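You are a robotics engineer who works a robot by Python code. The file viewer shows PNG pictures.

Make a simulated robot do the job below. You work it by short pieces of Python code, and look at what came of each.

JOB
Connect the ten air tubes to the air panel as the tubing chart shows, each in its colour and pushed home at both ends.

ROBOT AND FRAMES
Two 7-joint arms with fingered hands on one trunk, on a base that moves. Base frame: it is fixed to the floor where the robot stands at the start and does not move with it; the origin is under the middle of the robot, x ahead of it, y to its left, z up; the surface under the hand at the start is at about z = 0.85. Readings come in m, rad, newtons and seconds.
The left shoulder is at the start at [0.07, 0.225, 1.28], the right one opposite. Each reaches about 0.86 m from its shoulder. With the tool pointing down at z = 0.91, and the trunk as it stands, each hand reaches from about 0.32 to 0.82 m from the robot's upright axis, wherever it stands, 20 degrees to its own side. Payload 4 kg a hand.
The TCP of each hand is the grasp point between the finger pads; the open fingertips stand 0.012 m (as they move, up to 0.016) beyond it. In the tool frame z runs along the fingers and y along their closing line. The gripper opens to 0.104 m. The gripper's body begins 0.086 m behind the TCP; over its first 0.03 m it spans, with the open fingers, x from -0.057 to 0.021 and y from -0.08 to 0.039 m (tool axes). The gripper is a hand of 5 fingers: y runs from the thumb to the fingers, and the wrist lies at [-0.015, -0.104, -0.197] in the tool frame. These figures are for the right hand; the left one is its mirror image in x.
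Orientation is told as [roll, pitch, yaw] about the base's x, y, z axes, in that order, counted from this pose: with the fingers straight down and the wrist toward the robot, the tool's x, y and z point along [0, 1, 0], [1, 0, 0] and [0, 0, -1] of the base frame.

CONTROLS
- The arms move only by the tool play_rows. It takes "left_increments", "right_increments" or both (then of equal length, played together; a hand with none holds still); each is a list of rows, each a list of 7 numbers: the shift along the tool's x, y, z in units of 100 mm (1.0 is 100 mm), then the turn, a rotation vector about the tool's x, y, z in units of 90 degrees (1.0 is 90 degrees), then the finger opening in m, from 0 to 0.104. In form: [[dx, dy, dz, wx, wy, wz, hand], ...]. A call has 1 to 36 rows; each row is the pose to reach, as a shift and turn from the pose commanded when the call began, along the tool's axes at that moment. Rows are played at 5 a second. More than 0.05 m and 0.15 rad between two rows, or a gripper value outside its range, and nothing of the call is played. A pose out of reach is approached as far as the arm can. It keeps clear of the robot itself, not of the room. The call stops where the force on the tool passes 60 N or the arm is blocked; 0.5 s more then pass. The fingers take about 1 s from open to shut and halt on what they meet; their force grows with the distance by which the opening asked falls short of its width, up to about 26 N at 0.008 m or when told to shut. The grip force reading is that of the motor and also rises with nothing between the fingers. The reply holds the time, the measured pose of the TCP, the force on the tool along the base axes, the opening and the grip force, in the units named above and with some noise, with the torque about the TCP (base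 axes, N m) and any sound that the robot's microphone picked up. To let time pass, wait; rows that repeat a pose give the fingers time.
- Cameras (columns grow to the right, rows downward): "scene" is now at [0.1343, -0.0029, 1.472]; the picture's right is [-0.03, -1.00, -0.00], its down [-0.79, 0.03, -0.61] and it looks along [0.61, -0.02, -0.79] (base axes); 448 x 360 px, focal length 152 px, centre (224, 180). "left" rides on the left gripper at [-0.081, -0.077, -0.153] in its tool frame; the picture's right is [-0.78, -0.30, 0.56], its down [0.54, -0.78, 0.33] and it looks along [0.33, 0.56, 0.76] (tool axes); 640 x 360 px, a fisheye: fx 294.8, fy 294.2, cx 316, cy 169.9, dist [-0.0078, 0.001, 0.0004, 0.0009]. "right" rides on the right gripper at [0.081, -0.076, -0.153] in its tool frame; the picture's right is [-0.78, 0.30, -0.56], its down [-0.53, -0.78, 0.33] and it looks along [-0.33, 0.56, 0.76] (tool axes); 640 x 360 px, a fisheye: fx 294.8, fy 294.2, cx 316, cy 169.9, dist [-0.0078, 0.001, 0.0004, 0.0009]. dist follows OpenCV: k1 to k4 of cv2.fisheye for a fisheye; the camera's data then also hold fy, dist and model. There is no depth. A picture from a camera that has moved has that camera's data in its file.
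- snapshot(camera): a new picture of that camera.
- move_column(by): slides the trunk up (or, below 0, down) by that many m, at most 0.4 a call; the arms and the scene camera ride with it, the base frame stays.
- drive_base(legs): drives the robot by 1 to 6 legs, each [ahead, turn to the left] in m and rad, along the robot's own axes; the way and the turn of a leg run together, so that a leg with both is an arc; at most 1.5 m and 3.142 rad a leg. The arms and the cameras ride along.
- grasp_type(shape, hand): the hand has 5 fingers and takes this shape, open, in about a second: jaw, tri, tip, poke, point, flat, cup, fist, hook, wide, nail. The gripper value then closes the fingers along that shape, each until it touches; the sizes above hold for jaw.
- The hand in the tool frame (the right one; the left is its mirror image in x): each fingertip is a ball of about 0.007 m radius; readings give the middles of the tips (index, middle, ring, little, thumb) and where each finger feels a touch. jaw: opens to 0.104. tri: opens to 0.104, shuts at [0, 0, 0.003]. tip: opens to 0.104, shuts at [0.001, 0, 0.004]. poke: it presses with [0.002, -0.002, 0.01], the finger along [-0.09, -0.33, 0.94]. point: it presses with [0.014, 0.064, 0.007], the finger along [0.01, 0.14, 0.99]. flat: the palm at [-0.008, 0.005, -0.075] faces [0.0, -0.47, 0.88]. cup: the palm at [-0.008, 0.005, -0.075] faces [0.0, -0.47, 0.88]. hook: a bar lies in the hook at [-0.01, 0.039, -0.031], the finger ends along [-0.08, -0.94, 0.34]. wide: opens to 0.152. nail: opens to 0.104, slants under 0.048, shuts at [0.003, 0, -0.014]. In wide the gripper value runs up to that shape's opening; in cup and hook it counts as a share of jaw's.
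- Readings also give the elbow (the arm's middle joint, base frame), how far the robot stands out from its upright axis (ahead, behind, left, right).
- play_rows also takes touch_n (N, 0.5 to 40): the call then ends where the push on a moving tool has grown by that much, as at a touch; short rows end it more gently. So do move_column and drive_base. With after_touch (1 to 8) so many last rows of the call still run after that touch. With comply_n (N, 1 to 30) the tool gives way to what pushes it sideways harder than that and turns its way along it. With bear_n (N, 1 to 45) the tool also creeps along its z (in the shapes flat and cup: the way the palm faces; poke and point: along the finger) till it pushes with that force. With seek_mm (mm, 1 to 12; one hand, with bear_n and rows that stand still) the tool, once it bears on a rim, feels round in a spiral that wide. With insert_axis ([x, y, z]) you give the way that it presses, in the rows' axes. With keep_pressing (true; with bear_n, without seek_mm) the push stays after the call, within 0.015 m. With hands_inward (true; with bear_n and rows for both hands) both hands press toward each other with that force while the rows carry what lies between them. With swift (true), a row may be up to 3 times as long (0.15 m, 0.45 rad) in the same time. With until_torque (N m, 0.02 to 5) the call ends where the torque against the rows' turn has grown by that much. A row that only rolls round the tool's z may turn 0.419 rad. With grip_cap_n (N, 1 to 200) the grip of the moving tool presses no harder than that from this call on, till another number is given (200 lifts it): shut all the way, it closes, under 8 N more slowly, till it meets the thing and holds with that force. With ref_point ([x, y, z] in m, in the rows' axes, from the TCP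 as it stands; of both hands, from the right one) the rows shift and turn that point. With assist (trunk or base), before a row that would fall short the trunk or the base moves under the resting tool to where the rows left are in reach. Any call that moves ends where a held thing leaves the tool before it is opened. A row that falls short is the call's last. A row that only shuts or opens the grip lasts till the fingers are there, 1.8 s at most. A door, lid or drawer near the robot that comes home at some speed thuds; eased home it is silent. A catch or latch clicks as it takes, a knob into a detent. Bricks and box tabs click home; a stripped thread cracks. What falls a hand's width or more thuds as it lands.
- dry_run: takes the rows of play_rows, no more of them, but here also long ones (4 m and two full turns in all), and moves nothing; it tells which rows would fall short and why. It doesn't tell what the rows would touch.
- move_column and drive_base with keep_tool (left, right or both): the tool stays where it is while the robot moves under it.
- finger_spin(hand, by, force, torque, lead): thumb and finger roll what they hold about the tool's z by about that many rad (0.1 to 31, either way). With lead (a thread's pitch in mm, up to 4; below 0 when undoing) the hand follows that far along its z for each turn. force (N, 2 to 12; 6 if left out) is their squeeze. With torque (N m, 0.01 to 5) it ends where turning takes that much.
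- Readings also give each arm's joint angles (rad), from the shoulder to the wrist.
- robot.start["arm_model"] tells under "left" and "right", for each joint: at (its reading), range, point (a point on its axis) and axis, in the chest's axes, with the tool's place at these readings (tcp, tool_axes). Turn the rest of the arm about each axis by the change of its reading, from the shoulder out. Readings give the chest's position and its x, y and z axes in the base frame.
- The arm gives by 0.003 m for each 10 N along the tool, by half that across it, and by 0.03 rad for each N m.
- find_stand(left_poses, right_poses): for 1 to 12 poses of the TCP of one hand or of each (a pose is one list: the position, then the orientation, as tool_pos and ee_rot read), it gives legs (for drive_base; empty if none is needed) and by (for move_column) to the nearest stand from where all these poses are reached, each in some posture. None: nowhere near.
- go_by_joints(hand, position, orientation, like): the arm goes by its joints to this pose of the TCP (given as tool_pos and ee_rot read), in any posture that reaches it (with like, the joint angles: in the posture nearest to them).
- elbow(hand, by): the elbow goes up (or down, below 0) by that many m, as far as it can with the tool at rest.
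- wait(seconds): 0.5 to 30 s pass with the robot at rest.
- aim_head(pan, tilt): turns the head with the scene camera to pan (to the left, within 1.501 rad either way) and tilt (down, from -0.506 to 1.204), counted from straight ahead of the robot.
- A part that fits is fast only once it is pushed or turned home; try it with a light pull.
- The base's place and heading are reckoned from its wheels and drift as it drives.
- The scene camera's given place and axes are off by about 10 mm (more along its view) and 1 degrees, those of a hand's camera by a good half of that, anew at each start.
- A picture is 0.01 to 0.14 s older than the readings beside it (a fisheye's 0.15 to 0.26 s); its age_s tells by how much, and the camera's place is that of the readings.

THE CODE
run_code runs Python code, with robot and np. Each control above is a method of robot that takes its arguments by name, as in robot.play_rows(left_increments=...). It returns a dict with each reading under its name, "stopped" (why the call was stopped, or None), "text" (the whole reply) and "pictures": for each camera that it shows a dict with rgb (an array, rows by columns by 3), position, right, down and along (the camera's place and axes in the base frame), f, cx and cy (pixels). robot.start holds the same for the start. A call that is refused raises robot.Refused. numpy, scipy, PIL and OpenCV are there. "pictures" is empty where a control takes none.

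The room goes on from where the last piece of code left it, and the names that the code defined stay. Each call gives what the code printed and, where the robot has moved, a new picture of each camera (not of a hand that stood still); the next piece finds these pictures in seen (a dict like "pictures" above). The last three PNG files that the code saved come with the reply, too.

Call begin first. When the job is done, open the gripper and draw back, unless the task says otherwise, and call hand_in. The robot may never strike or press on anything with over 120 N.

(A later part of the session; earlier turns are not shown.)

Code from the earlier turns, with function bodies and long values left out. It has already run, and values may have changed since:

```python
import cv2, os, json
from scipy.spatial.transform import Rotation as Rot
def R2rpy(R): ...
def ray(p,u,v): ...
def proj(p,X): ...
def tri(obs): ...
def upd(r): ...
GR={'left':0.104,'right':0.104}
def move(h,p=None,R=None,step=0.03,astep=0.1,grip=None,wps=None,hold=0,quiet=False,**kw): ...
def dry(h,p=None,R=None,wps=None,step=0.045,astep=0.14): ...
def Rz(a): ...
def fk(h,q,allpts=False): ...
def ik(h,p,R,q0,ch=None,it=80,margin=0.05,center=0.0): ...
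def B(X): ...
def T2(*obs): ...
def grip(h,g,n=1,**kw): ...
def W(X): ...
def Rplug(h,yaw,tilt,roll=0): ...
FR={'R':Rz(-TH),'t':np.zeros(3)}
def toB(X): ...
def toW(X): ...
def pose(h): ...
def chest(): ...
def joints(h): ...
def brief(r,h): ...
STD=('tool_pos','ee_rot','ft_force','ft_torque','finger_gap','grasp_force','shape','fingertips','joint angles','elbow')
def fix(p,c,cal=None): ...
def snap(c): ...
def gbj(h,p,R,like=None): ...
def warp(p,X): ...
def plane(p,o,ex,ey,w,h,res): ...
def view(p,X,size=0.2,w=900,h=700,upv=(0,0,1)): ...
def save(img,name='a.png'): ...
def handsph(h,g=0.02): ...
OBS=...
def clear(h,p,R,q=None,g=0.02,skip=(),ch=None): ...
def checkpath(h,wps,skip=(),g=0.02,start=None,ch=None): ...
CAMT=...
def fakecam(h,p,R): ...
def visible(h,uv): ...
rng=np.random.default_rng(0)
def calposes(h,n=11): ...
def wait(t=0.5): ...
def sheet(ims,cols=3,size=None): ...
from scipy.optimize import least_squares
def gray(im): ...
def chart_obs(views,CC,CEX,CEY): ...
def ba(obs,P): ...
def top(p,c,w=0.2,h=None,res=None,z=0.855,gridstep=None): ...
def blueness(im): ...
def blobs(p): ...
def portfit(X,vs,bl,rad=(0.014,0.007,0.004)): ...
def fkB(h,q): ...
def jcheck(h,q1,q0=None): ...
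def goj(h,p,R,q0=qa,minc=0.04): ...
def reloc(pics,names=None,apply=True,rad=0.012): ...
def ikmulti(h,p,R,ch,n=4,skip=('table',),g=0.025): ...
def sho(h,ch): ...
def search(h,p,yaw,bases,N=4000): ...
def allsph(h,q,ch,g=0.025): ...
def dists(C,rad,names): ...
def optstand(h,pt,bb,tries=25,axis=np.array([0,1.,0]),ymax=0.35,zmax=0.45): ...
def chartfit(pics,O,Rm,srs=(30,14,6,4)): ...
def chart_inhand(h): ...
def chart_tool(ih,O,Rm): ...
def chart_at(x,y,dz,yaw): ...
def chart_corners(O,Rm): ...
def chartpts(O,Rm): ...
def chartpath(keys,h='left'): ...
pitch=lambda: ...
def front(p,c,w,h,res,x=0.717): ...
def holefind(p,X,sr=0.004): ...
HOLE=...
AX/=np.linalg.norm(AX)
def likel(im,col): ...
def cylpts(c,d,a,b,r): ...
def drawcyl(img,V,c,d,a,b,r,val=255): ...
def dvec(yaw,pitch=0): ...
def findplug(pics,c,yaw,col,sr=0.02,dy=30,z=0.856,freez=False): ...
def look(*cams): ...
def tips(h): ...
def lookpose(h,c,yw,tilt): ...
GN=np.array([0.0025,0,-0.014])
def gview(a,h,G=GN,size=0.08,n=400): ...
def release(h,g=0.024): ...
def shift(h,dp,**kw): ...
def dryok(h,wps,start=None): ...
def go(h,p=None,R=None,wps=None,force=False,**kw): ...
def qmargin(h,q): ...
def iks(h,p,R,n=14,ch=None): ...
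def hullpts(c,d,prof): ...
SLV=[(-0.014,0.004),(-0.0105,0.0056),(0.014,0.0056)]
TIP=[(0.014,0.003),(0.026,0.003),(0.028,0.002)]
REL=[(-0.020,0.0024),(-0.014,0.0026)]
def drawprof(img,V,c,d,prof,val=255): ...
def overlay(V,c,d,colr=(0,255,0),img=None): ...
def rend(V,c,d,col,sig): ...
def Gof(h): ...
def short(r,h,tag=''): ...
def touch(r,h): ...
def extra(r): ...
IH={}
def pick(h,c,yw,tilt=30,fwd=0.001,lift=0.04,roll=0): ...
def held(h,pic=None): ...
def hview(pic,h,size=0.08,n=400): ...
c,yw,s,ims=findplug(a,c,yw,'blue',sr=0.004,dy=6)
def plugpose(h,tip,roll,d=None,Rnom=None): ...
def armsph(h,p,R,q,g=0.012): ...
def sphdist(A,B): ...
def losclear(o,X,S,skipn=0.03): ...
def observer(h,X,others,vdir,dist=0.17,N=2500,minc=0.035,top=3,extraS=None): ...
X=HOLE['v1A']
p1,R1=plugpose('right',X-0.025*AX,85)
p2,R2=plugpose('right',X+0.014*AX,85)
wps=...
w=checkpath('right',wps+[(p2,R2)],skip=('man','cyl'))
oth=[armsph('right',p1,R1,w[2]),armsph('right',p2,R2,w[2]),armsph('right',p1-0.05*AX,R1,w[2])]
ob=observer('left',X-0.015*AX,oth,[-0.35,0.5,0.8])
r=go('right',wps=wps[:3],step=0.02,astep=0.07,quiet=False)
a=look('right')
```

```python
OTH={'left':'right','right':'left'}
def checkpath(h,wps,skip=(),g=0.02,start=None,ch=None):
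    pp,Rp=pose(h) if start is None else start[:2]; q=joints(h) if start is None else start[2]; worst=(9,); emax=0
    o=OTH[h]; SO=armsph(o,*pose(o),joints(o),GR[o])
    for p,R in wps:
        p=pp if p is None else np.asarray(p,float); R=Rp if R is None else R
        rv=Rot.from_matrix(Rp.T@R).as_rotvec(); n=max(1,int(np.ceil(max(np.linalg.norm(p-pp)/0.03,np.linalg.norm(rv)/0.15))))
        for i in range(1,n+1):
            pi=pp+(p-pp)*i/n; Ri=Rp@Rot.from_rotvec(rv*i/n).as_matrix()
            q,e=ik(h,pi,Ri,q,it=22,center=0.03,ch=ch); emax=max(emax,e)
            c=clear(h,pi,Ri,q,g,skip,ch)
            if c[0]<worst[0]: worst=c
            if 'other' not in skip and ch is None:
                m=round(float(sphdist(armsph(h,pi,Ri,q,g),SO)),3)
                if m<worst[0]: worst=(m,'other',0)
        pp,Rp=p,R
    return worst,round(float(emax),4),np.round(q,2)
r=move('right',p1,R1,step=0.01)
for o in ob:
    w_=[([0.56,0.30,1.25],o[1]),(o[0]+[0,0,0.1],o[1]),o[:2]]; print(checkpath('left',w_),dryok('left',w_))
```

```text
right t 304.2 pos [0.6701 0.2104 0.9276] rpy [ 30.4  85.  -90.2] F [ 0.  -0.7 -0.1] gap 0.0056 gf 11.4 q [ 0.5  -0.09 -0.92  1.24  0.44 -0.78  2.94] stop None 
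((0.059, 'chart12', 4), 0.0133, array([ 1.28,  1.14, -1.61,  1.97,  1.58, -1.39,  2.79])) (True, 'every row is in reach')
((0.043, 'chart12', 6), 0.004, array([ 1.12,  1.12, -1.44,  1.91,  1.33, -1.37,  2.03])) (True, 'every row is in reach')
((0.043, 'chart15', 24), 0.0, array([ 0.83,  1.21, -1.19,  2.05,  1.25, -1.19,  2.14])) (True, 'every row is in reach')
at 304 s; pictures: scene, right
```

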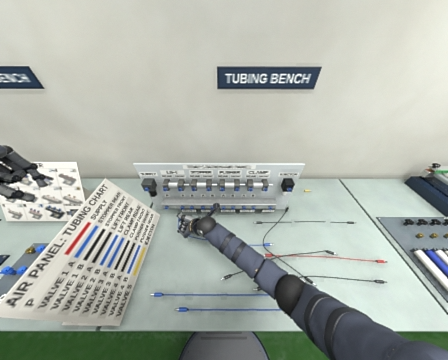

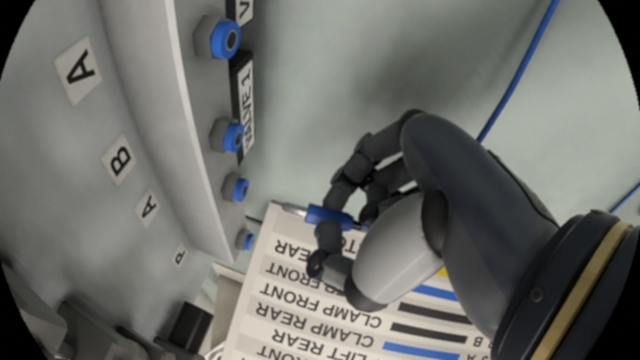

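```python
o=ob[1]; go('left',wps=[([0.56,0.30,1.25],o[1]),(o[0]+[0,0,0.1],o[1]),o[:2]],quiet=False)
def mark(V,img,X,colr=(255,0,255)):
    t=np.linspace(0,2*np.pi,30)[:,None]
    for r_ in (0.0033,0.0075):
        cv2.polylines(img,[np.round(proj(V,X+r_*(np.cos(t)*[0.008,1,0]+np.sin(t)*[0,0,1]))*16).astype(np.int32)],True,colr,1,cv2.LINE_AA,4)
    return img
def pview(pic,h,X,size=0.09,n=600,ov=True):
    c,d=held(h,pic); V=view(pic,(c+X)/2,size,n,n,upv=AX); V['img']=mark(V,overlay(V,c,d),X) if ov else V['rgb']; return V
a,b=look('right','left'); Va,Vb=pview(a,'right',X),pview(b,'right',X); save(sheet([Va['img'],Vb['img']],2))
```

```text
left t 308.4 pos [0.5601 0.2611 0.9767] rpy [ 0.9 39.4 70.9] F [ 0.1  0.2 -0.6] gap 0.0234 gf 0.0 q [ 1.08  1.12 -1.39  1.91  1.32 -1.39  2.02] stop None
at 309 s; pictures: scene, left, a.png
```

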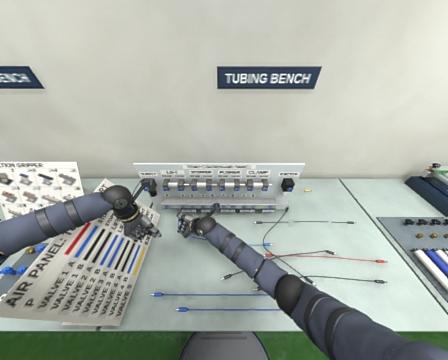

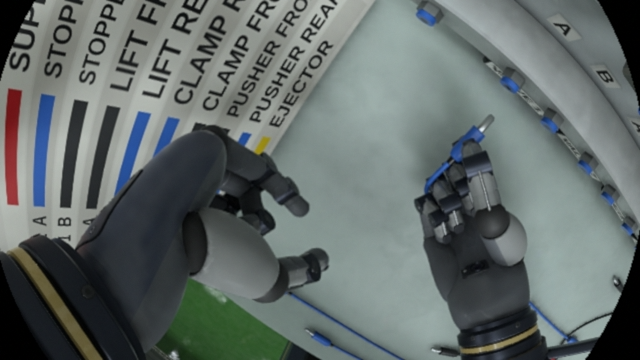

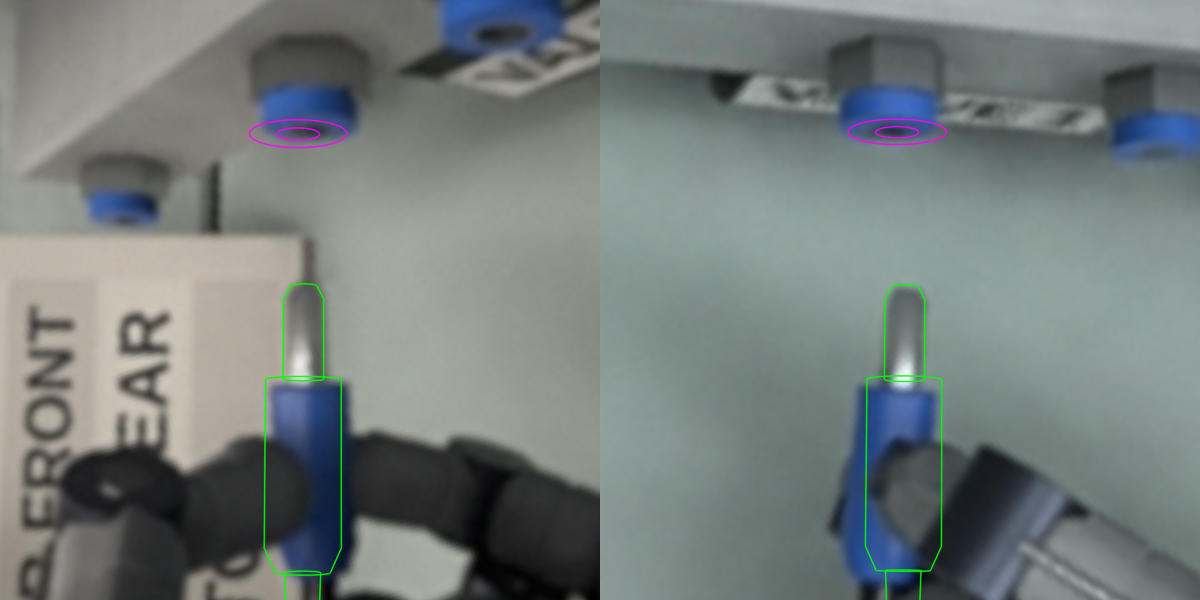

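```python
TIP=[(0.014,0.003),(0.0265,0.003),(0.0285,0.002)]; TL=0.0285
def edgefit(pic,c,d,sr=0.004,da=14,hide=None):
    res=0.00015; v=c-pic['position']; D=np.linalg.norm(v); v/=D; n=np.cross(d,v); sn=np.linalg.norm(n); n/=sn; cs=abs(d@v)
    Wd,Hd=520,300; im=plane(pic,c+0.004*d,d,n,Wd,Hd,res).astype(np.float32); im=np.log(im+25); sg=0.35*D/295/res; im=cv2.GaussianBlur(im,(0,0),sg)
    px=D/295/res
    gx=cv2.Sobel(im,cv2.CV_32F,1,0,ksize=3)/8*px; gy=cv2.Sobel(im,cv2.CV_32F,0,1,ksize=3)/8*px
    Ex=np.sqrt((gx**2).mean(2)); Ey=np.sqrt((gy**2).mean(2)); Gy=gy.mean(2)
    f=lambda e: e/(e+0.12)
    Sy=f(np.maximum(Ey-0.5*Ex,0)); Sx=f(np.maximum(Ex-0.5*Ey,0)); Tp=f(np.maximum(Gy,0)); Tm=f(np.maximum(-Gy,0))
    el=cs/sn; pts=[]
    for s in np.arange(0.0155,0.026,0.001): pts+=[(s,0.003,0.55,Sy),(s,-0.003,0.55,Sy),(s,0.003,0.55,Tp),(s,-0.003,0.55,Tm)]
    for s in np.arange(-0.010,0.0136,0.001):
        w=1.6 if s>0.007 else 0.7; pts+=[(s,0.0056,w,Sy),(s,-0.0056,w,Sy)]
    for s in np.arange(-0.020,-0.0155,0.001): pts+=[(s,0.0025,0.6,Sy),(s,-0.0025,0.6,Sy)]
    for t in (-0.005,-0.0043,-0.0036,0.0036,0.0043,0.005): pts.append((0.014+el*np.sqrt(0.0056**2-t*t),t,1.8,Sx))
    for t in (-0.001,0,0.001): pts.append((TL+el*0.002,t,1.0,Sx))
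    groups={}
    for s,t,w,M in pts: groups.setdefault(id(M),[M,[]])[1].append((s,t,w))
    def score(ds,dt,th):
        out=0; C,S_=np.cos(th),np.sin(th)
        for M,l in groups.values():
            l=np.array(l); s=l[:,0]-0.014; U=(0.010+ds[:,None]+s*C-l[:,1]*S_)/res+Wd/2; V=(dt[:,None]+s*S_+l[:,1]*C)/res+Hd/2
            out=out+cv2.remap(M,U.astype(np.float32),V.astype(np.float32),cv2.INTER_LINEAR)@l[:,2]
        return out/sum(p[2] for p in pts)
    best=(-1,0,0,0)
    for st,rg,ths in ((0.0004,sr,np.radians(np.arange(-da,da+.1,1.5))),(0.00008,0.0005,np.radians(np.arange(-1.5,1.6,0.3)))):
        g=np.arange(-rg,rg+1e-6,st); A,Bq=[x.ravel() for x in np.meshgrid(g+best[1],g+best[2])]; t0=best[3]
        for th in ths+t0:
            sc=score(A,Bq,th); i=sc.argmax()
            if sc[i]>best[0]: best=(sc[i],A[i],Bq[i],th)
    sc,ds,dt,th=best; F=c+(0.014+ds)*d+dt*n; e=np.cos(th)*d+np.sin(th)*n
    return dict(pic=pic,F=proj(pic,F),T=proj(pic,F+0.0145*e),B=proj(pic,F-0.024*e),sc=sc,off=(round(ds*1000,1),round(dt*1000,1),round(np.degrees(th),1)))
def solveplug(fits,c,d):
    u=np.cross(d,[0.1,0.2,0.97]); u/=np.linalg.norm(u); v=np.cross(d,u)
    def mk(x):
        e=d+x[3]*u+x[4]*v; return c+x[:3],e/np.linalg.norm(e)
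    def f(x):
        cc,e=mk(x); out=[]
        for ft in fits:
            p=ft['pic']; a=ft['T']-ft['B']; a=a/np.linalg.norm(a); nn=np.array([-a[1],a[0]])
            out+=[(proj(p,cc+TL*e)-ft['T'])@nn,(proj(p,cc-0.010*e)-ft['B'])@nn,0.5*(proj(p,cc+0.014*e)-ft['F'])@a]
        return np.r_[out,x[:3]/0.02,x[3:]/2]
    s=least_squares(f,np.zeros(5),x_scale=[.001]*3+[.03]*2); return mk(s.x)+(np.abs(s.fun).max(),)
def ringfit(pic,X,sr=0.004):
    V=view(pic,X,0.04,266,266,upv=AX); b=likel(V['rgb'],'blue'); px=0.04/266; n=int(sr/px)
    m=np.zeros((266,266),np.uint8); drawcyl(m,V,X,AX,0,0.005,0.0074); drawcyl(m,V,X,AX,0,0,0.0038,0)
    t=cv2.GaussianBlur(m.astype(np.float32)/255,(0,0),0.9*np.linalg.norm(X-V['position'])/295/px)
    w=cv2.dilate((m>0).astype(np.uint8),np.ones((35,35),np.uint8)).astype(np.float32)
    r=np.nan_to_num(cv2.matchTemplate(b,t[n:266-n,n:266-n],cv2.TM_CCOEFF_NORMED,mask=w[n:266-n,n:266-n]),nan=0,posinf=0,neginf=0); _,mx,_,(a,c)=cv2.minMaxLoc(r)
    o,dd=ray(V,133+a-n,133+c-n); return proj(pic,o+dd*np.linalg.norm(X-o)),mx
def measure(h,pics,X,ring=True,sr=0.004,da=14,iters=2,show=True):
    c,d=held(h,pics[0])
    for it in range(iters):
        fits=[edgefit(p,c,d,sr if it==0 else 0.0012,da if it==0 else 4) for p in pics]
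        if it==0: print('fits',[(round(f['sc'],2),f['off']) for f in fits])
        c,d,err=solveplug(fits,c,d)
    p,R=pose(h)
    for pic in pics: pic['tcp'][h]=(p,R)
    IH[h]=(R.T@(c-p),R.T@d)
    if ring:
        rf=[ringfit(p_,X) for p_ in pics]; X2,e=tri([(p_,*r_[0]) for p_,r_ in zip(pics,rf)]); print('ring d',np.round((X2-X)*1000,1),[round(r_[1],2) for r_ in rf],np.abs(e).max()); X=X2
    tip=c+TL*d; off=tip-X; print('tip-hole mm: along %.1f  y %.1f z %.1f | plug yaw %.1f pitch %.1f | err %.2f'%(off@AX*1000,(off-AX*(off@AX))[1]*1000,off[2]*1000,np.degrees(np.arctan2(d[1],d[0])+0.008),np.degrees(np.arcsin(d[2])),err),'IH',IH[h])
    if show: save(sheet([pview(p_,h,X)['img'] for p_ in pics],len(pics)))
    return X
def plugpose(h,tip,roll=None,d=None,Rnom=None):
    d=AX if d is None else d; cc,dd=IH[h]
    R=(pose(h)[1] if roll is None else Rplug(h,np.degrees(np.arctan2(d[1],d[0])),30,roll)) if Rnom is None else Rnom
    a=R@dd; v=np.cross(a,d); s=np.linalg.norm(v)
    if s>1e-9: R=Rot.from_rotvec(v/s*np.arctan2(s,a@d)).as_matrix()@R
    return np.asarray(tip)-R@(cc+TL*dd),R
Xm=measure('right',[a,b],X)
```

```text
fits [(np.float64(0.48), (np.float64(-0.7), np.float64(-0.7), np.float64(3.1))), (np.float64(0.53), (np.float64(-1.4), np.float64(0.8), np.float64(-6.2)))]
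ring d [ 1.   0.7 -2.2] [0.9, 0.96] 0.3
tip-hole mm: along -25.4  y -2.7 z 2.5 | plug yaw -4.7 pitch 6.4 | err 0.16 IH (array([ 0.0024,  0.0005, -0.0111]), array([ 0.9012, -0.1034,  0.421 ]))
at 309 s; pictures: a.png
```

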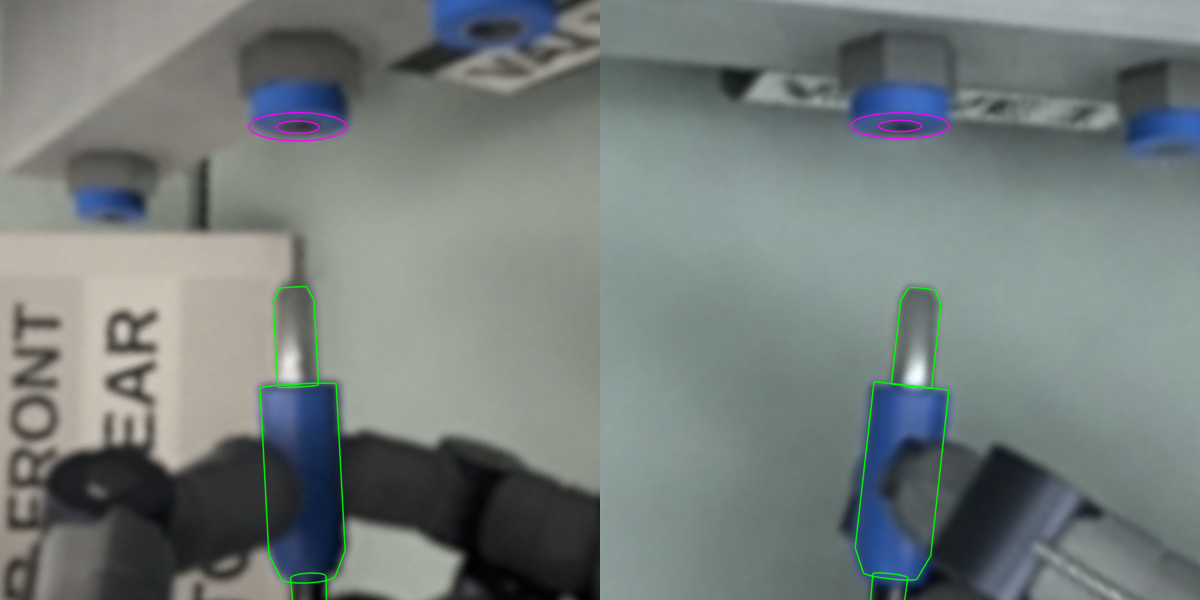

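```python
OBS['cyl']=([0.729,-0.305,1.043],[0.78,0.352,1.09]); OBS['man']=([0.729,-0.25,0.885],[0.78,0.305,0.947])
OBS['supb']=([0.735,0.308,1.005],[0.78,0.345,1.05]); OBS['ejb']=([0.74,-0.293,1.01],[0.78,-0.273,1.05])
for n,X_ in HOLE.items(): OBS['c_'+n]=(list(X_+[0,-0.008,-0.008]),list(X_+[0.014,0.008,0.008]))
def clear(h,p,R,q=None,g=0.02,skip=(),ch=None,tipsk=False):
    s=handsph(h,g); s[[0,1,2,14],2]=[-0.014,-0.014,-0.018,-0.018]; s[2,1]=g/2+0.024; s[14,1]=-g/2-0.027
    C=p+s[:,:3]@R.T; rad=s[:,3]
    if q is not None:
        c,Cm=chest() if ch is None else ch
        pts=fk(h,q,True)[2]@Cm.T+c
        A=np.array([pts[3]+(pts[5]-pts[3])*t for t in np.linspace(0,1,7)]+[pts[1]+(pts[3]-pts[1])*t for t in np.linspace(0.3,1,5)])
        C=np.r_[C,A]; rad=np.r_[rad,np.full(len(A),0.06)]
    names=[n for n in OBS if n not in skip]; lo=np.array([OBS[n][0] for n in names]); hi=np.array([OBS[n][1] for n in names])
    d=np.linalg.norm(np.maximum(np.maximum(lo[None]-C[:,None],C[:,None]-hi[None]),0),axis=2)-rad[:,None]
    if tipsk: d[:2]=9
    i,j=np.unravel_index(d.argmin(),d.shape); return (round(float(d[i,j]),3),names[j],int(i))
for ro in (80,85,90,95,100,105):
    p,R=plugpose('right',Xm+0.0145*AX,ro); print(ro,clear('right',p,R,g=0.006,tipsk=True),clear('right',p,R,g=0.006,tipsk=True,skip=('c_v1A','man','c_v1B')),(p+R@np.array([0.086,-0.085,-0.165])),dryok('right',[(p,R)]))
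```

```text
80 (-0.028, 'cyl', 20) (-0.028, 'cyl', 20) [0.7244 0.0427 1.0423] (True, 'every row is in reach')
85 (-0.017, 'cyl', 20) (-0.017, 'cyl', 20) [0.7243 0.0334 1.0282] (True, 'every row is in reach')
90 (-0.003, 'cyl', 20) (-0.003, 'cyl', 20) [0.7242 0.0253 1.0133] (True, 'every row is in reach')
95 (0.005, 'panel', 20) (0.005, 'panel', 20) [0.7242 0.0186 0.9978] (True, 'every row is in reach')
100 (0.002, 'man', 20) (0.005, 'panel', 20) [0.7241 0.0132 0.9817] (True, 'every row is in reach')
105 (-0.014, 'man', 20) (-0.006, 'c_v3A', 20) [0.7241 0.0093 0.9652] (True, 'every row is in reach')
at 309 s; pictures: scene
```

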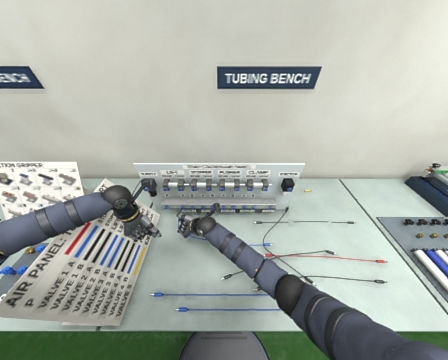

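```python
p,R=pose('right'); Xc=p+R@np.array([0.081,-0.076,-0.153]); print(Xc)
oth=[armsph('right',p,R,joints('right'))]
_l=losclear; losclear=lambda *a,**k:1
oc1=observer('left',Xc,oth,[-0.1,0.5,0.85],0.2,top=2); oc2=observer('left',Xc,oth,[-0.05,1,0.2],0.25,top=2); losclear=_l
s=snap('scene'); save(sheet([view(s,Xc,0.2,500,500),view(s,pose('left')[0]+pose('left')[1]@CAMT['left'][0],0.2,500,500)],2))
for o in oc1+oc2: print(checkpath('left',[o[:2]]),dryok('left',[o[:2]]))
```

```text
[0.6617 0.045  1.0181]
obs 1.37 [0.5742 0.1815 1.0522] [-0.01  0.45  0.89] 0.222 [ 1.37  0.77 -1.5   1.97  1.31 -1.82  2.52] 0.041
obs 1.39 [0.5588 0.1826 1.0407] [-0.17  0.47  0.87] 0.229 [ 1.2   0.97 -1.36  2.04  1.29 -1.51  1.82] 0.046
obs 1.72 [0.5699 0.1735 1.0636] [-0.09  0.97  0.24] 0.315 [ 0.97  1.11 -1.21  1.74  2.24 -1.28  2.83] 0.039
obs 1.75 [0.5238 0.2006 1.0792] [0.04 0.91 0.42] 0.284 [ 1.22  1.01 -1.38  1.68  2.12 -1.73  2.51] 0.037
((0.04, 'other', 0), 0.0, array([ 1.31,  0.76, -1.44,  1.97,  1.28, -1.86,  2.51])) (True, 'every row is in reach')
((0.046, 'other', 0), 0.0, array([ 1.19,  0.97, -1.34,  2.04,  1.28, -1.51,  1.82])) (True, 'every row is in reach')
((0.025, 'cyl', 20), 0.0, array([ 0.96,  1.11, -1.2 ,  1.74,  2.24, -1.29,  2.83])) (True, 'every row is in reach')
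((0.037, 'cyl', 20), 0.0, array([ 1.2 ,  1.01, -1.35,  1.68,  2.11, -1.74,  2.51])) (True, 'every row is in reach')
at 309 s; pictures: scene, a.png
```

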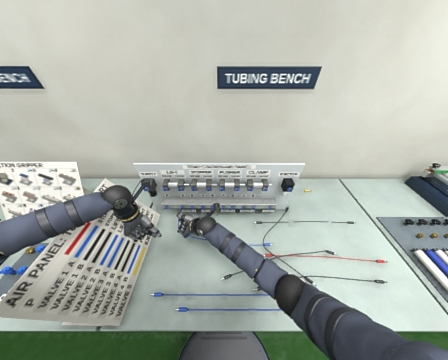

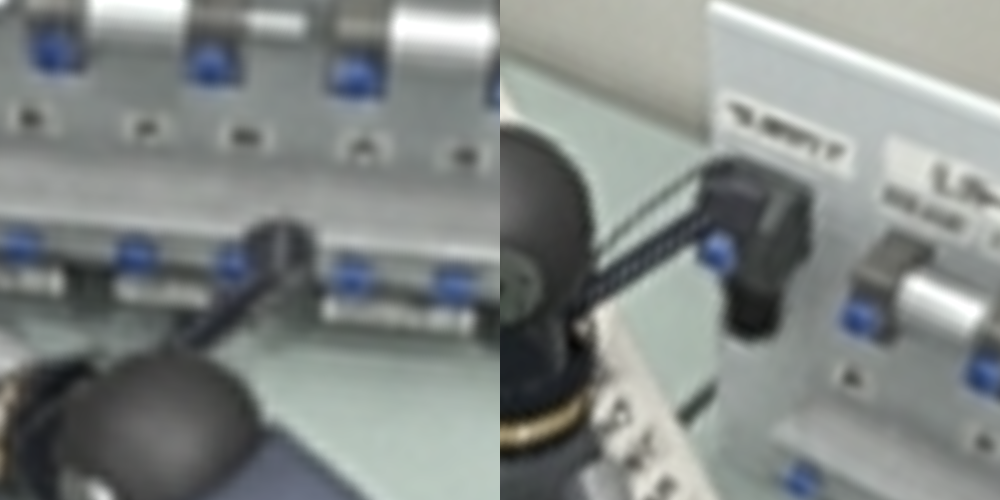

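```python
pL=pose('left'); cv_=[]
for o in (oc1[1],oc2[1]):
    go('left',*o[:2]); cv_.append(look('left'))
def drawsph(V,S,img=None):
    img=V['rgb'].copy() if img is None else img
    for c_,r_ in zip(*S):
        D=(c_-V['position'])@V['along']
        if D>0.02: uv=proj(V,c_); cv2.circle(img,(int(uv[0]),int(uv[1])),int(V['f']*r_/D),(0,255,0),1,cv2.LINE_AA)
    return img
S=armsph('right',*pose('right'),joints('right'),0.006)
Vc=[view(x,Xc,0.22,700,700) for x in cv_]; save(sheet([drawsph(V,(S[0][17:24],S[1][17:24])) for V in Vc],2))
```

```text
at 314 s; pictures: scene, left, a.png
```

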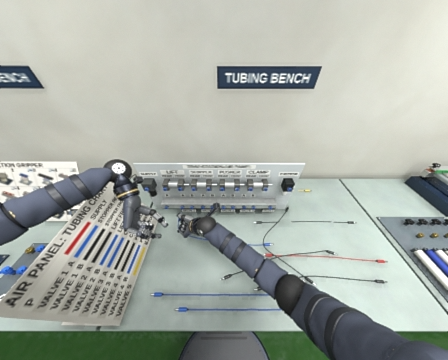

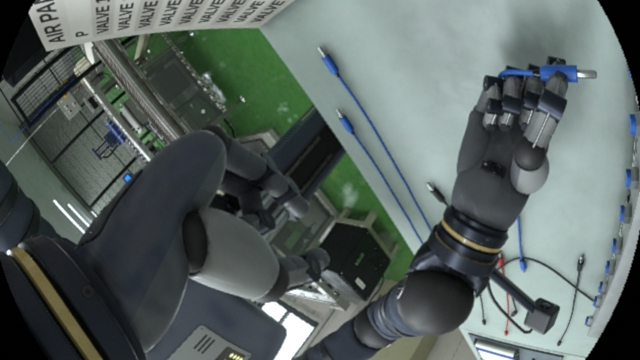

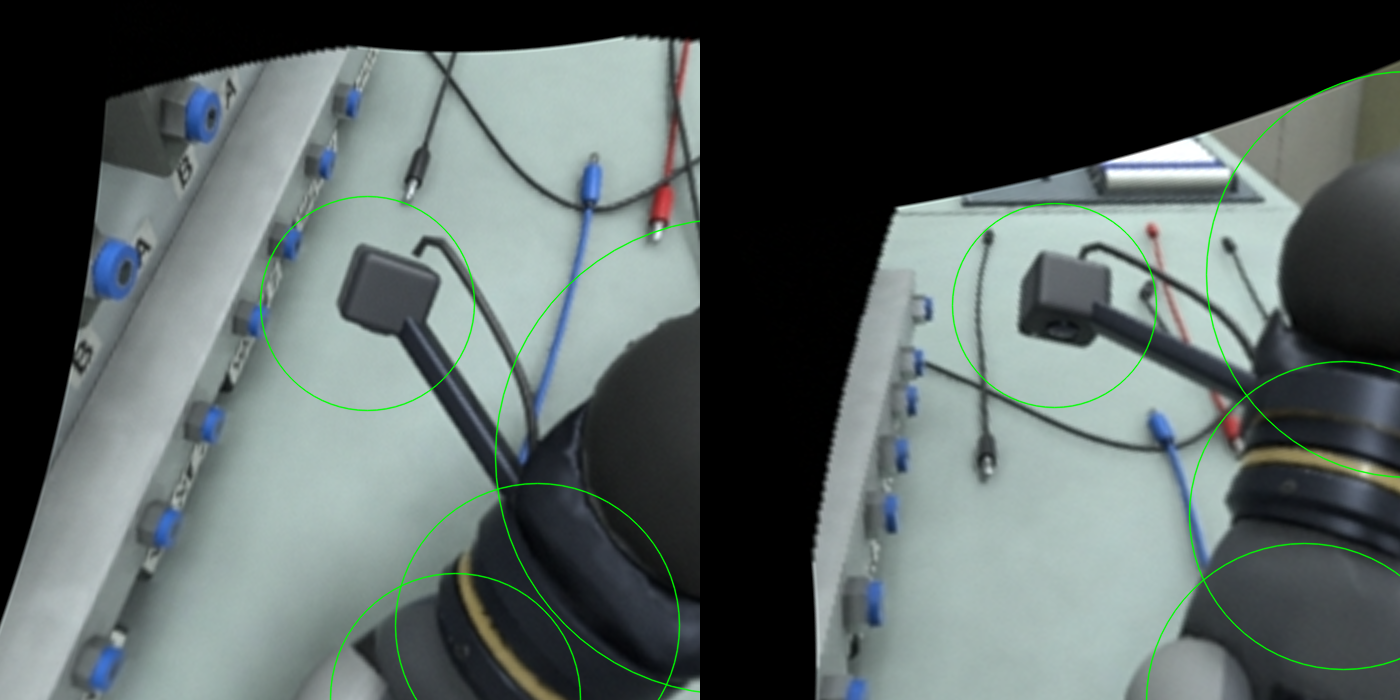

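```python
Xh,e=tri([(Vc[0],388,290),(Vc[1],365,298)]); p,R=pose('right'); CH=R.T@(Xh-p); print(CH,e)
_hs=handsph
def handsph(h,g=0.02):
    s=_hs(h,g); k=1 if h=='right' else -1
    s[20]=[k*CH[0],CH[1],CH[2],0.021]; s[19,3]=0.047; s[18,3]=0.04; return s
ARMR=np.r_[np.linspace(0.058,0.046,7),np.full(5,0.06)]
def clear(h,p,R,q=None,g=0.02,skip=(),ch=None,tipsk=False):
    s=handsph(h,g); s[[0,1,2,14],2]=[-0.014,-0.014,-0.018,-0.018]; s[2,1]=g/2+0.024; s[14,1]=-g/2-0.027
    C=p+s[:,:3]@R.T; rad=s[:,3]
    if q is not None:
        c,Cm=chest() if ch is None else ch
        pts=fk(h,q,True)[2]@Cm.T+c
        A=np.array([pts[3]+(pts[5]-pts[3])*t for t in np.linspace(0,1,7)]+[pts[1]+(pts[3]-pts[1])*t for t in np.linspace(0.3,1,5)])
        C=np.r_[C,A]; rad=np.r_[rad,ARMR]
    names=[n for n in OBS if n not in skip]; lo=np.array([OBS[n][0] for n in names]); hi=np.array([OBS[n][1] for n in names])
    d=np.linalg.norm(np.maximum(np.maximum(lo[None]-C[:,None],C[:,None]-hi[None]),0),axis=2)-rad[:,None]
    if tipsk: d[[0,1,2,14]]=9
    i,j=np.unravel_index(d.argmin(),d.shape); return (round(float(d[i,j]),3),names[j],int(i))
for ro in (80,85,90,95,100):
    p,R=plugpose('right',Xm+0.0145*AX,ro); print(ro,clear('right',p,R,g=0.006,tipsk=True))
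go('left',*pL)
r=move('right',*plugpose('right',Xm-0.025*AX,93),step=0.01,astep=0.04)
r=move('right',*plugpose('right',Xm-0.006*AX),step=0.006)
Xm=measure('right',look('right','left'),Xm,sr=0.003,da=9)
```

```text
[ 0.0858 -0.0843 -0.173 ] [array([-0.7, -0.4]), array([0.8, 0.2])]
80 (-0.013, 'cyl', 20)
85 (-0.004, 'cyl', 20)
90 (0.01, 'cyl', 20)
95 (0.018, 'c_v1B', 15)
100 (0.013, 'man', 20)
right t 317.4 pos [0.6688 0.211  0.9273] rpy [-88.   83.7 156.9] F [ 0.2 -0.8  0.4] gap 0.0056 gf 11.5 q [ 0.6  -0.02 -1.02  1.17  0.89 -0.67  2.78] stop None 
right t 318.6 pos [0.688  0.2112 0.931 ] rpy [-88.2  83.8 156.7] F [ 0.9 -0.2  0. ] gap 0.0056 gf 11.6 q [ 0.65 -0.04 -1.02  1.09  0.97 -0.65  2.72] stop None 
fits [(np.float64(0.53), (np.float64(-1.3), np.float64(1.1), np.float64(-1.2))), (np.float64(0.5), (np.float64(1.5), np.float64(-2.2), np.float64(-0.3)))]
ring d [-1.3 -1.3  2.3] [0.83, 0.96] 1.6
tip-hole mm: along -5.2  y -0.2 z 1.4 | plug yaw -0.4 pitch -0.9 | err 0.98 IH (array([ 0.0025, -0.0017, -0.0126]), array([ 0.9073, -0.0853,  0.4118]))
at 319 s; pictures: scene, right, left, a.png
```

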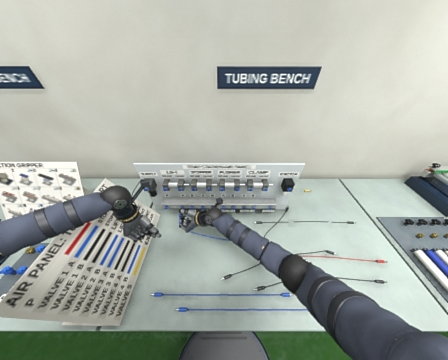

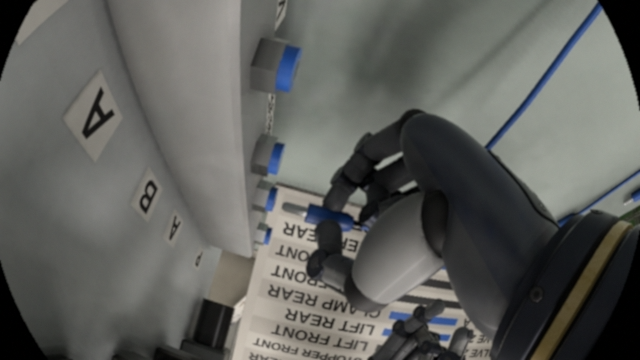

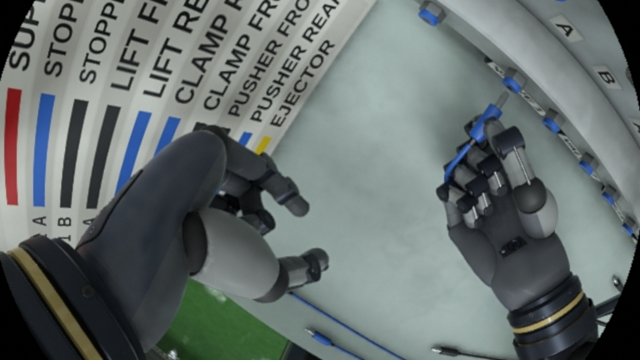

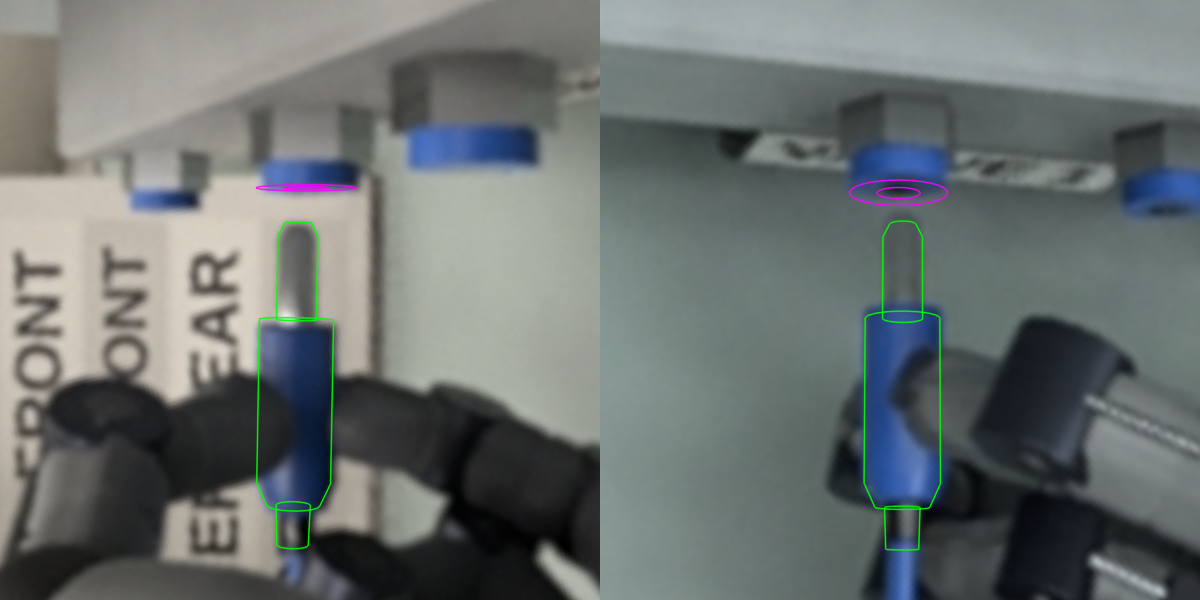

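```python
def ringfit(pic,X,sr=0.005,mask=None):
    V=view(pic,X,0.04,266,266,upv=AX); b=likel(V['rgb'],'blue'); px=0.04/266; n=int(sr/px)
    m=np.zeros((266,266),np.uint8); drawcyl(m,V,X,AX,0,0.0043,0.0072)
    if (X-V['position'])@AX>0.01: drawcyl(m,V,X,AX,0,0,0.0038,0)
    t=cv2.GaussianBlur(m.astype(np.float32)/255,(0,0),0.9*np.linalg.norm(X-V['position'])/295/px)
    w=cv2.dilate((m>0).astype(np.uint8),np.ones((35,35),np.uint8)).astype(np.float32)
    r=np.nan_to_num(cv2.matchTemplate(b,t[n:266-n,n:266-n],cv2.TM_CCOEFF_NORMED,mask=w[n:266-n,n:266-n]),nan=0,posinf=0,neginf=0); _,mx,_,(a,c)=cv2.minMaxLoc(r)
    o,dd=ray(V,133+a-n,133+c-n); return o+dd*np.linalg.norm(X-o),mx
def anchor(pic,X,sr=0.005):
    Y,mx=ringfit(pic,X,sr); q=dict(pic); q['position']=pic['position']+(X-Y); return q,mx,Y-X
MEAS={}
def measure(h,pics,X,sr=0.004,da=12,show=True,ring=True,name='a.png'):
    if ring:
        an=[anchor(p,X) for p in pics]; pics=[a[0] for a in an]; print('ring',[(round(a[1],2),np.round(a[2]*1000,1)) for a in an])
    c,d=held(h)
    for it in range(2):
        fits=[edgefit(p,c,d,sr if it==0 else 0.0015,da if it==0 else 4) for p in pics]
        if it==0: print('fits',[(round(float(f['sc']),2),tuple(map(float,f['off']))) for f in fits])
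        c,d,err=solveplug(fits,c,d)
    p,R=pose(h); IH[h]=(R.T@(c-p),R.T@d)
    for pic in pics: pic['tcp']={h:(p,R)}
    tip=c+TL*d; off=tip-X; MEAS.update(off=off,d=d,pics=pics,err=err,sc=[f['sc'] for f in fits])
    print('tip-hole mm: along %.1f  y %.1f z %.1f | plug yaw %.1f pitch %.1f | err %.2f'%(off@AX*1000,(off-AX*(off@AX))[1]*1000,off[2]*1000,np.degrees(np.arctan2(d[1],d[0])+0.008),np.degrees(np.arcsin(d[2])),err),'IH',IH[h])
    if show: save(sheet([pview(p_,h,X)['img'] for p_ in pics],len(pics)),name)
X=HOLE['v1A']
measure('right',look('right','left'),X)
r=move('right',*plugpose('right',X-0.004*AX),step=0.004)
measure('right',look('right','left'),X)
```

```text
ring [(0.89, array([-0.8, -0.2, -0.6])), (0.97, array([ 1. , -0.5,  0.4]))]
fits [(0.53, (-0.2, 0.6, 0.3)), (0.49, (0.3, 0.6, -0.3))]
tip-hole mm: along -5.7  y -0.1 z 1.9 | plug yaw -0.6 pitch -0.6 | err 0.13 IH (array([ 0.0021, -0.0019, -0.0119]), array([ 0.9086, -0.0916,  0.4074]))
right t 320.3 pos [0.6898 0.2117 0.9291] rpy [-90.   84.1 155.4] F [0.2 0.5 0.1] gap 0.0056 gf 11.9 q [ 0.67 -0.03 -1.06  1.07  1.01 -0.62  2.7 ] stop None 
ring [(0.86, array([ 1.3, -0.5, -1.1])), (0.96, array([ 1. , -0.6,  0.5]))]
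fits [(0.52, (-0.1, -0.5, -0.3)), (0.48, (0.5, -0.1, 0.0))]
tip-hole mm: along -3.8  y 0.4 z -0.3 | plug yaw -0.1 pitch -0.6 | err 0.29 IH (array([ 0.0024, -0.0017, -0.0121]), array([ 0.9086, -0.0836,  0.4093]))
at 321 s; pictures: scene, a.png
```

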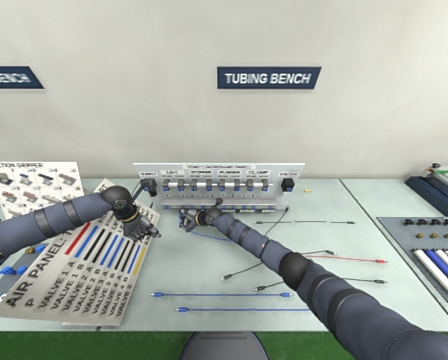

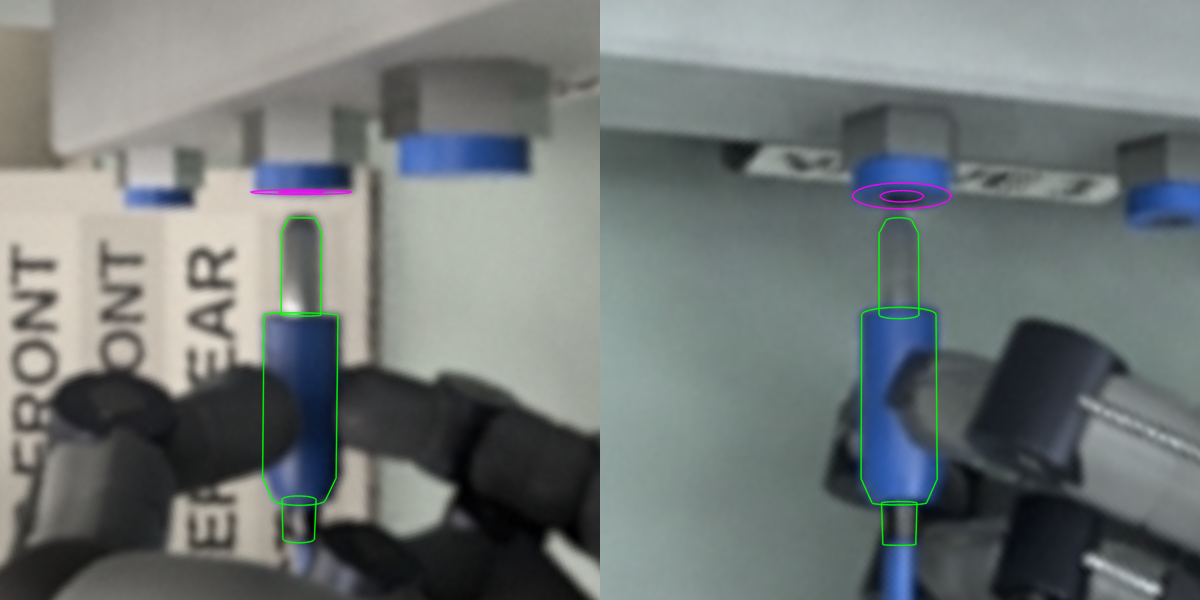

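```python
def meanF(r,h): return FR['R']@np.array(r.get(h+'_mean force',r[h+'_ft_force']))
def stepin(h,X,ds,hold=3,lat=(0,0,0),**kw):
    r=shift(h,ds*AX+np.array(lat),step=0.002,hold=hold,quiet=True,**kw); c,d=held(h); dep=(c+TL*d-X)@AX
    print('depth(hand) %.1f'%(dep*1000),'F',np.round(meanF(r,h),1),'gf',r[h+'_grasp_force'],'gap',r[h+'_finger_gap'],touch(r,h),extra(r),r['stopped'] or ''); return r,dep
r,dep=stepin('right',X,0.003,lat=(0,-0.0003,0.0002))
for i in range(9):
    r,dep=stepin('right',X,0.0015)
    if np.linalg.norm(meanF(r,'right'))>5 or r['stopped']: break
pics=look('right','left'); save(sheet([pview(p_,'right',X,ov=False)['img'] for p_ in pics],2))
```

```text
depth(hand) -0.6 F [ 0.1  0.2 -0.3] gf 11.0 gap 0.0056  [[0.0023, 0.004, -0.012], [0.003, -0.0072, -0.0121]]  
depth(hand) 2.0 F [ 0.2 -0.4  0.1] gf 11.7 gap 0.0056  [[0.0029, 0.0035, -0.0119], [0.004, -0.0067, -0.0116]]  
depth(hand) 2.0 F [-0.5 -0.3 -0.4] gf 11.4 gap 0.0056  [[0.003, 0.0041, -0.0128], [0.0028, -0.0068, -0.0121]]  
depth(hand) 3.9 F [-1.3 -0.1 -0.2] gf 11.7 gap 0.0056  [[0.0028, 0.0036, -0.0116], [0.0042, -0.0075, -0.0122]]  
depth(hand) 4.7 F [-2.6 -0.3 -0.2] gf 26.2 gap 0.0039  [[0.0026, 0.0041, -0.0094], [0.004, -0.0073, -0.0098]]  
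depth(hand) 5.8 F [-3.8  0.1  0.2] gf 26.0 gap 0.0034  [[0.0029, 0.0038, -0.01], [0.0044, -0.0075, -0.009]]  
depth(hand) 7.7 F [-2.8 -0.2  1.4] gf 26.0 gap 0.0028  [[0.0021, 0.0043, -0.0106], [0.0039, -0.0066, -0.0101]]  
depth(hand) 7.5 F [-3.4 -0.2  1. ] gf 26.4 gap 0.0028  [[0.0017, 0.0035, -0.0102], [0.0037, -0.0068, -0.0092]]  
depth(hand) 8.7 F [-5.4 -0.1  1.5] gf 25.5 gap 0.0028  [[0.0024, 0.0042, -0.0093], [0.0035, -0.0073, -0.0099]]
at 330 s; pictures: scene, right, a.png
```

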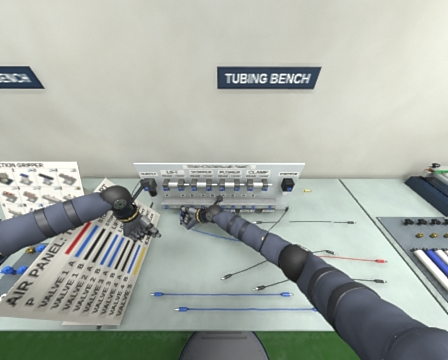

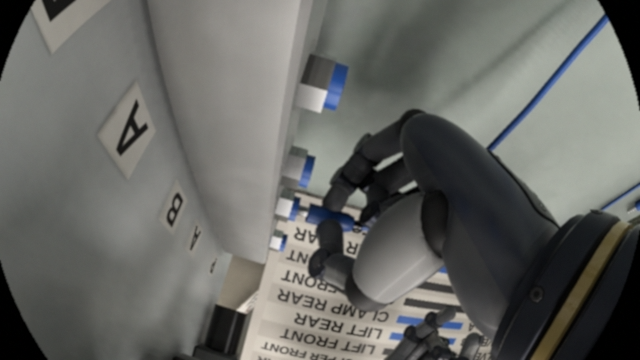

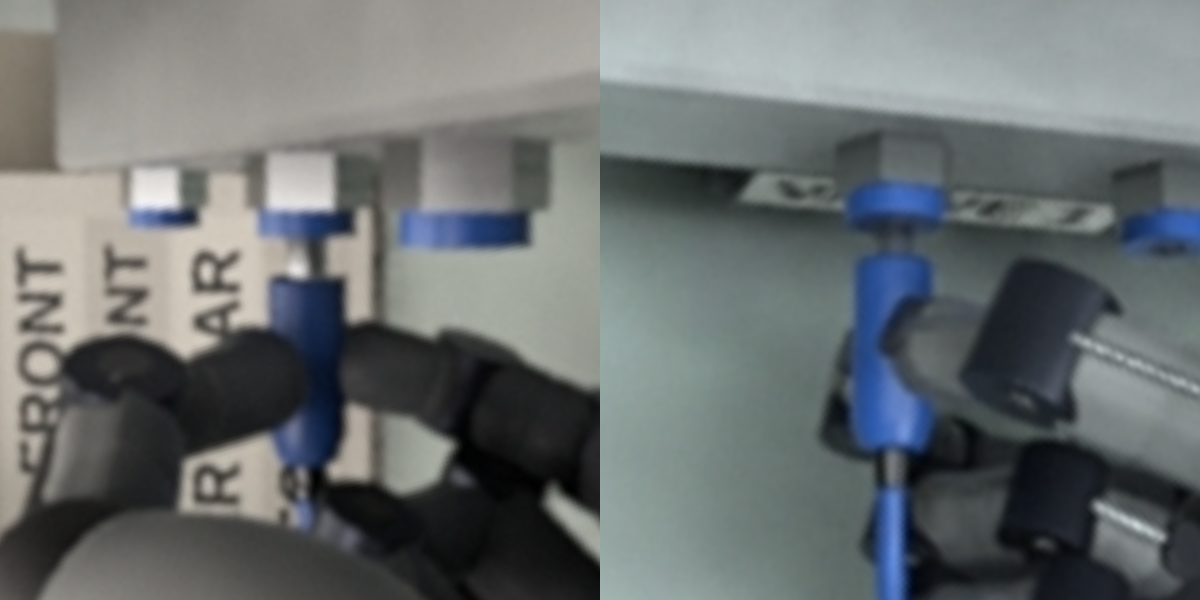

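```python
for i in range(14):
    r,dep=stepin('right',X,0.001)
    if np.linalg.norm(meanF(r,'right'))>18 or r['stopped'] or extra(r): break
pics=look('right','left'); save(sheet([pview(p_,'right',X,ov=False)['img'] for p_ in pics],2))
```

```text
depth(hand) 9.5 F [-6.6  0.1  0.6] gf 26.4 gap 0.0028  [[0.0026, 0.0041, -0.0103], [0.0033, -0.007, -0.0099]]  
depth(hand) 10.4 F [-7.1 -0.5  1.3] gf 26.2 gap 0.0029  [[0.0018, 0.0039, -0.0101], [0.003, -0.0072, -0.0103]]  
depth(hand) 11.5 F [-7.8 -0.4  1. ] gf 26.1 gap 0.0029  [[0.001, 0.0042, -0.0101], [0.0026, -0.0074, -0.011]]  
depth(hand) 11.7 F [-8.5 -0.8  1.1] gf 25.7 gap 0.0029  [[0.0014, 0.0041, -0.01], [0.0032, -0.0069, -0.0109]]  
depth(hand) 12.3 F [-10.   -1.4   1.3] gf 25.5 gap 0.003  [[0.001, 0.0048, -0.0104], [0.0025, -0.0069, -0.0101]]  
depth(hand) 12.4 F [-10.4  -1.    1.1] gf 26.5 gap 0.003  [[0.001, 0.0045, -0.0099], [0.0028, -0.0067, -0.0103]]  
depth(hand) 12.0 F [-11.7  -2.    0.8] gf 26.0 gap 0.0033  [[0.0014, 0.0047, -0.0098], [0.0029, -0.0072, -0.01]]  
depth(hand) 15.0 F [-9.2 -0.9  0.8] gf 26.1 gap 0.0033  [[0.0011, 0.004, -0.0101], [0.0022, -0.0073, -0.0107]] heard: snap
at 337 s; pictures: scene, right, a.png
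```

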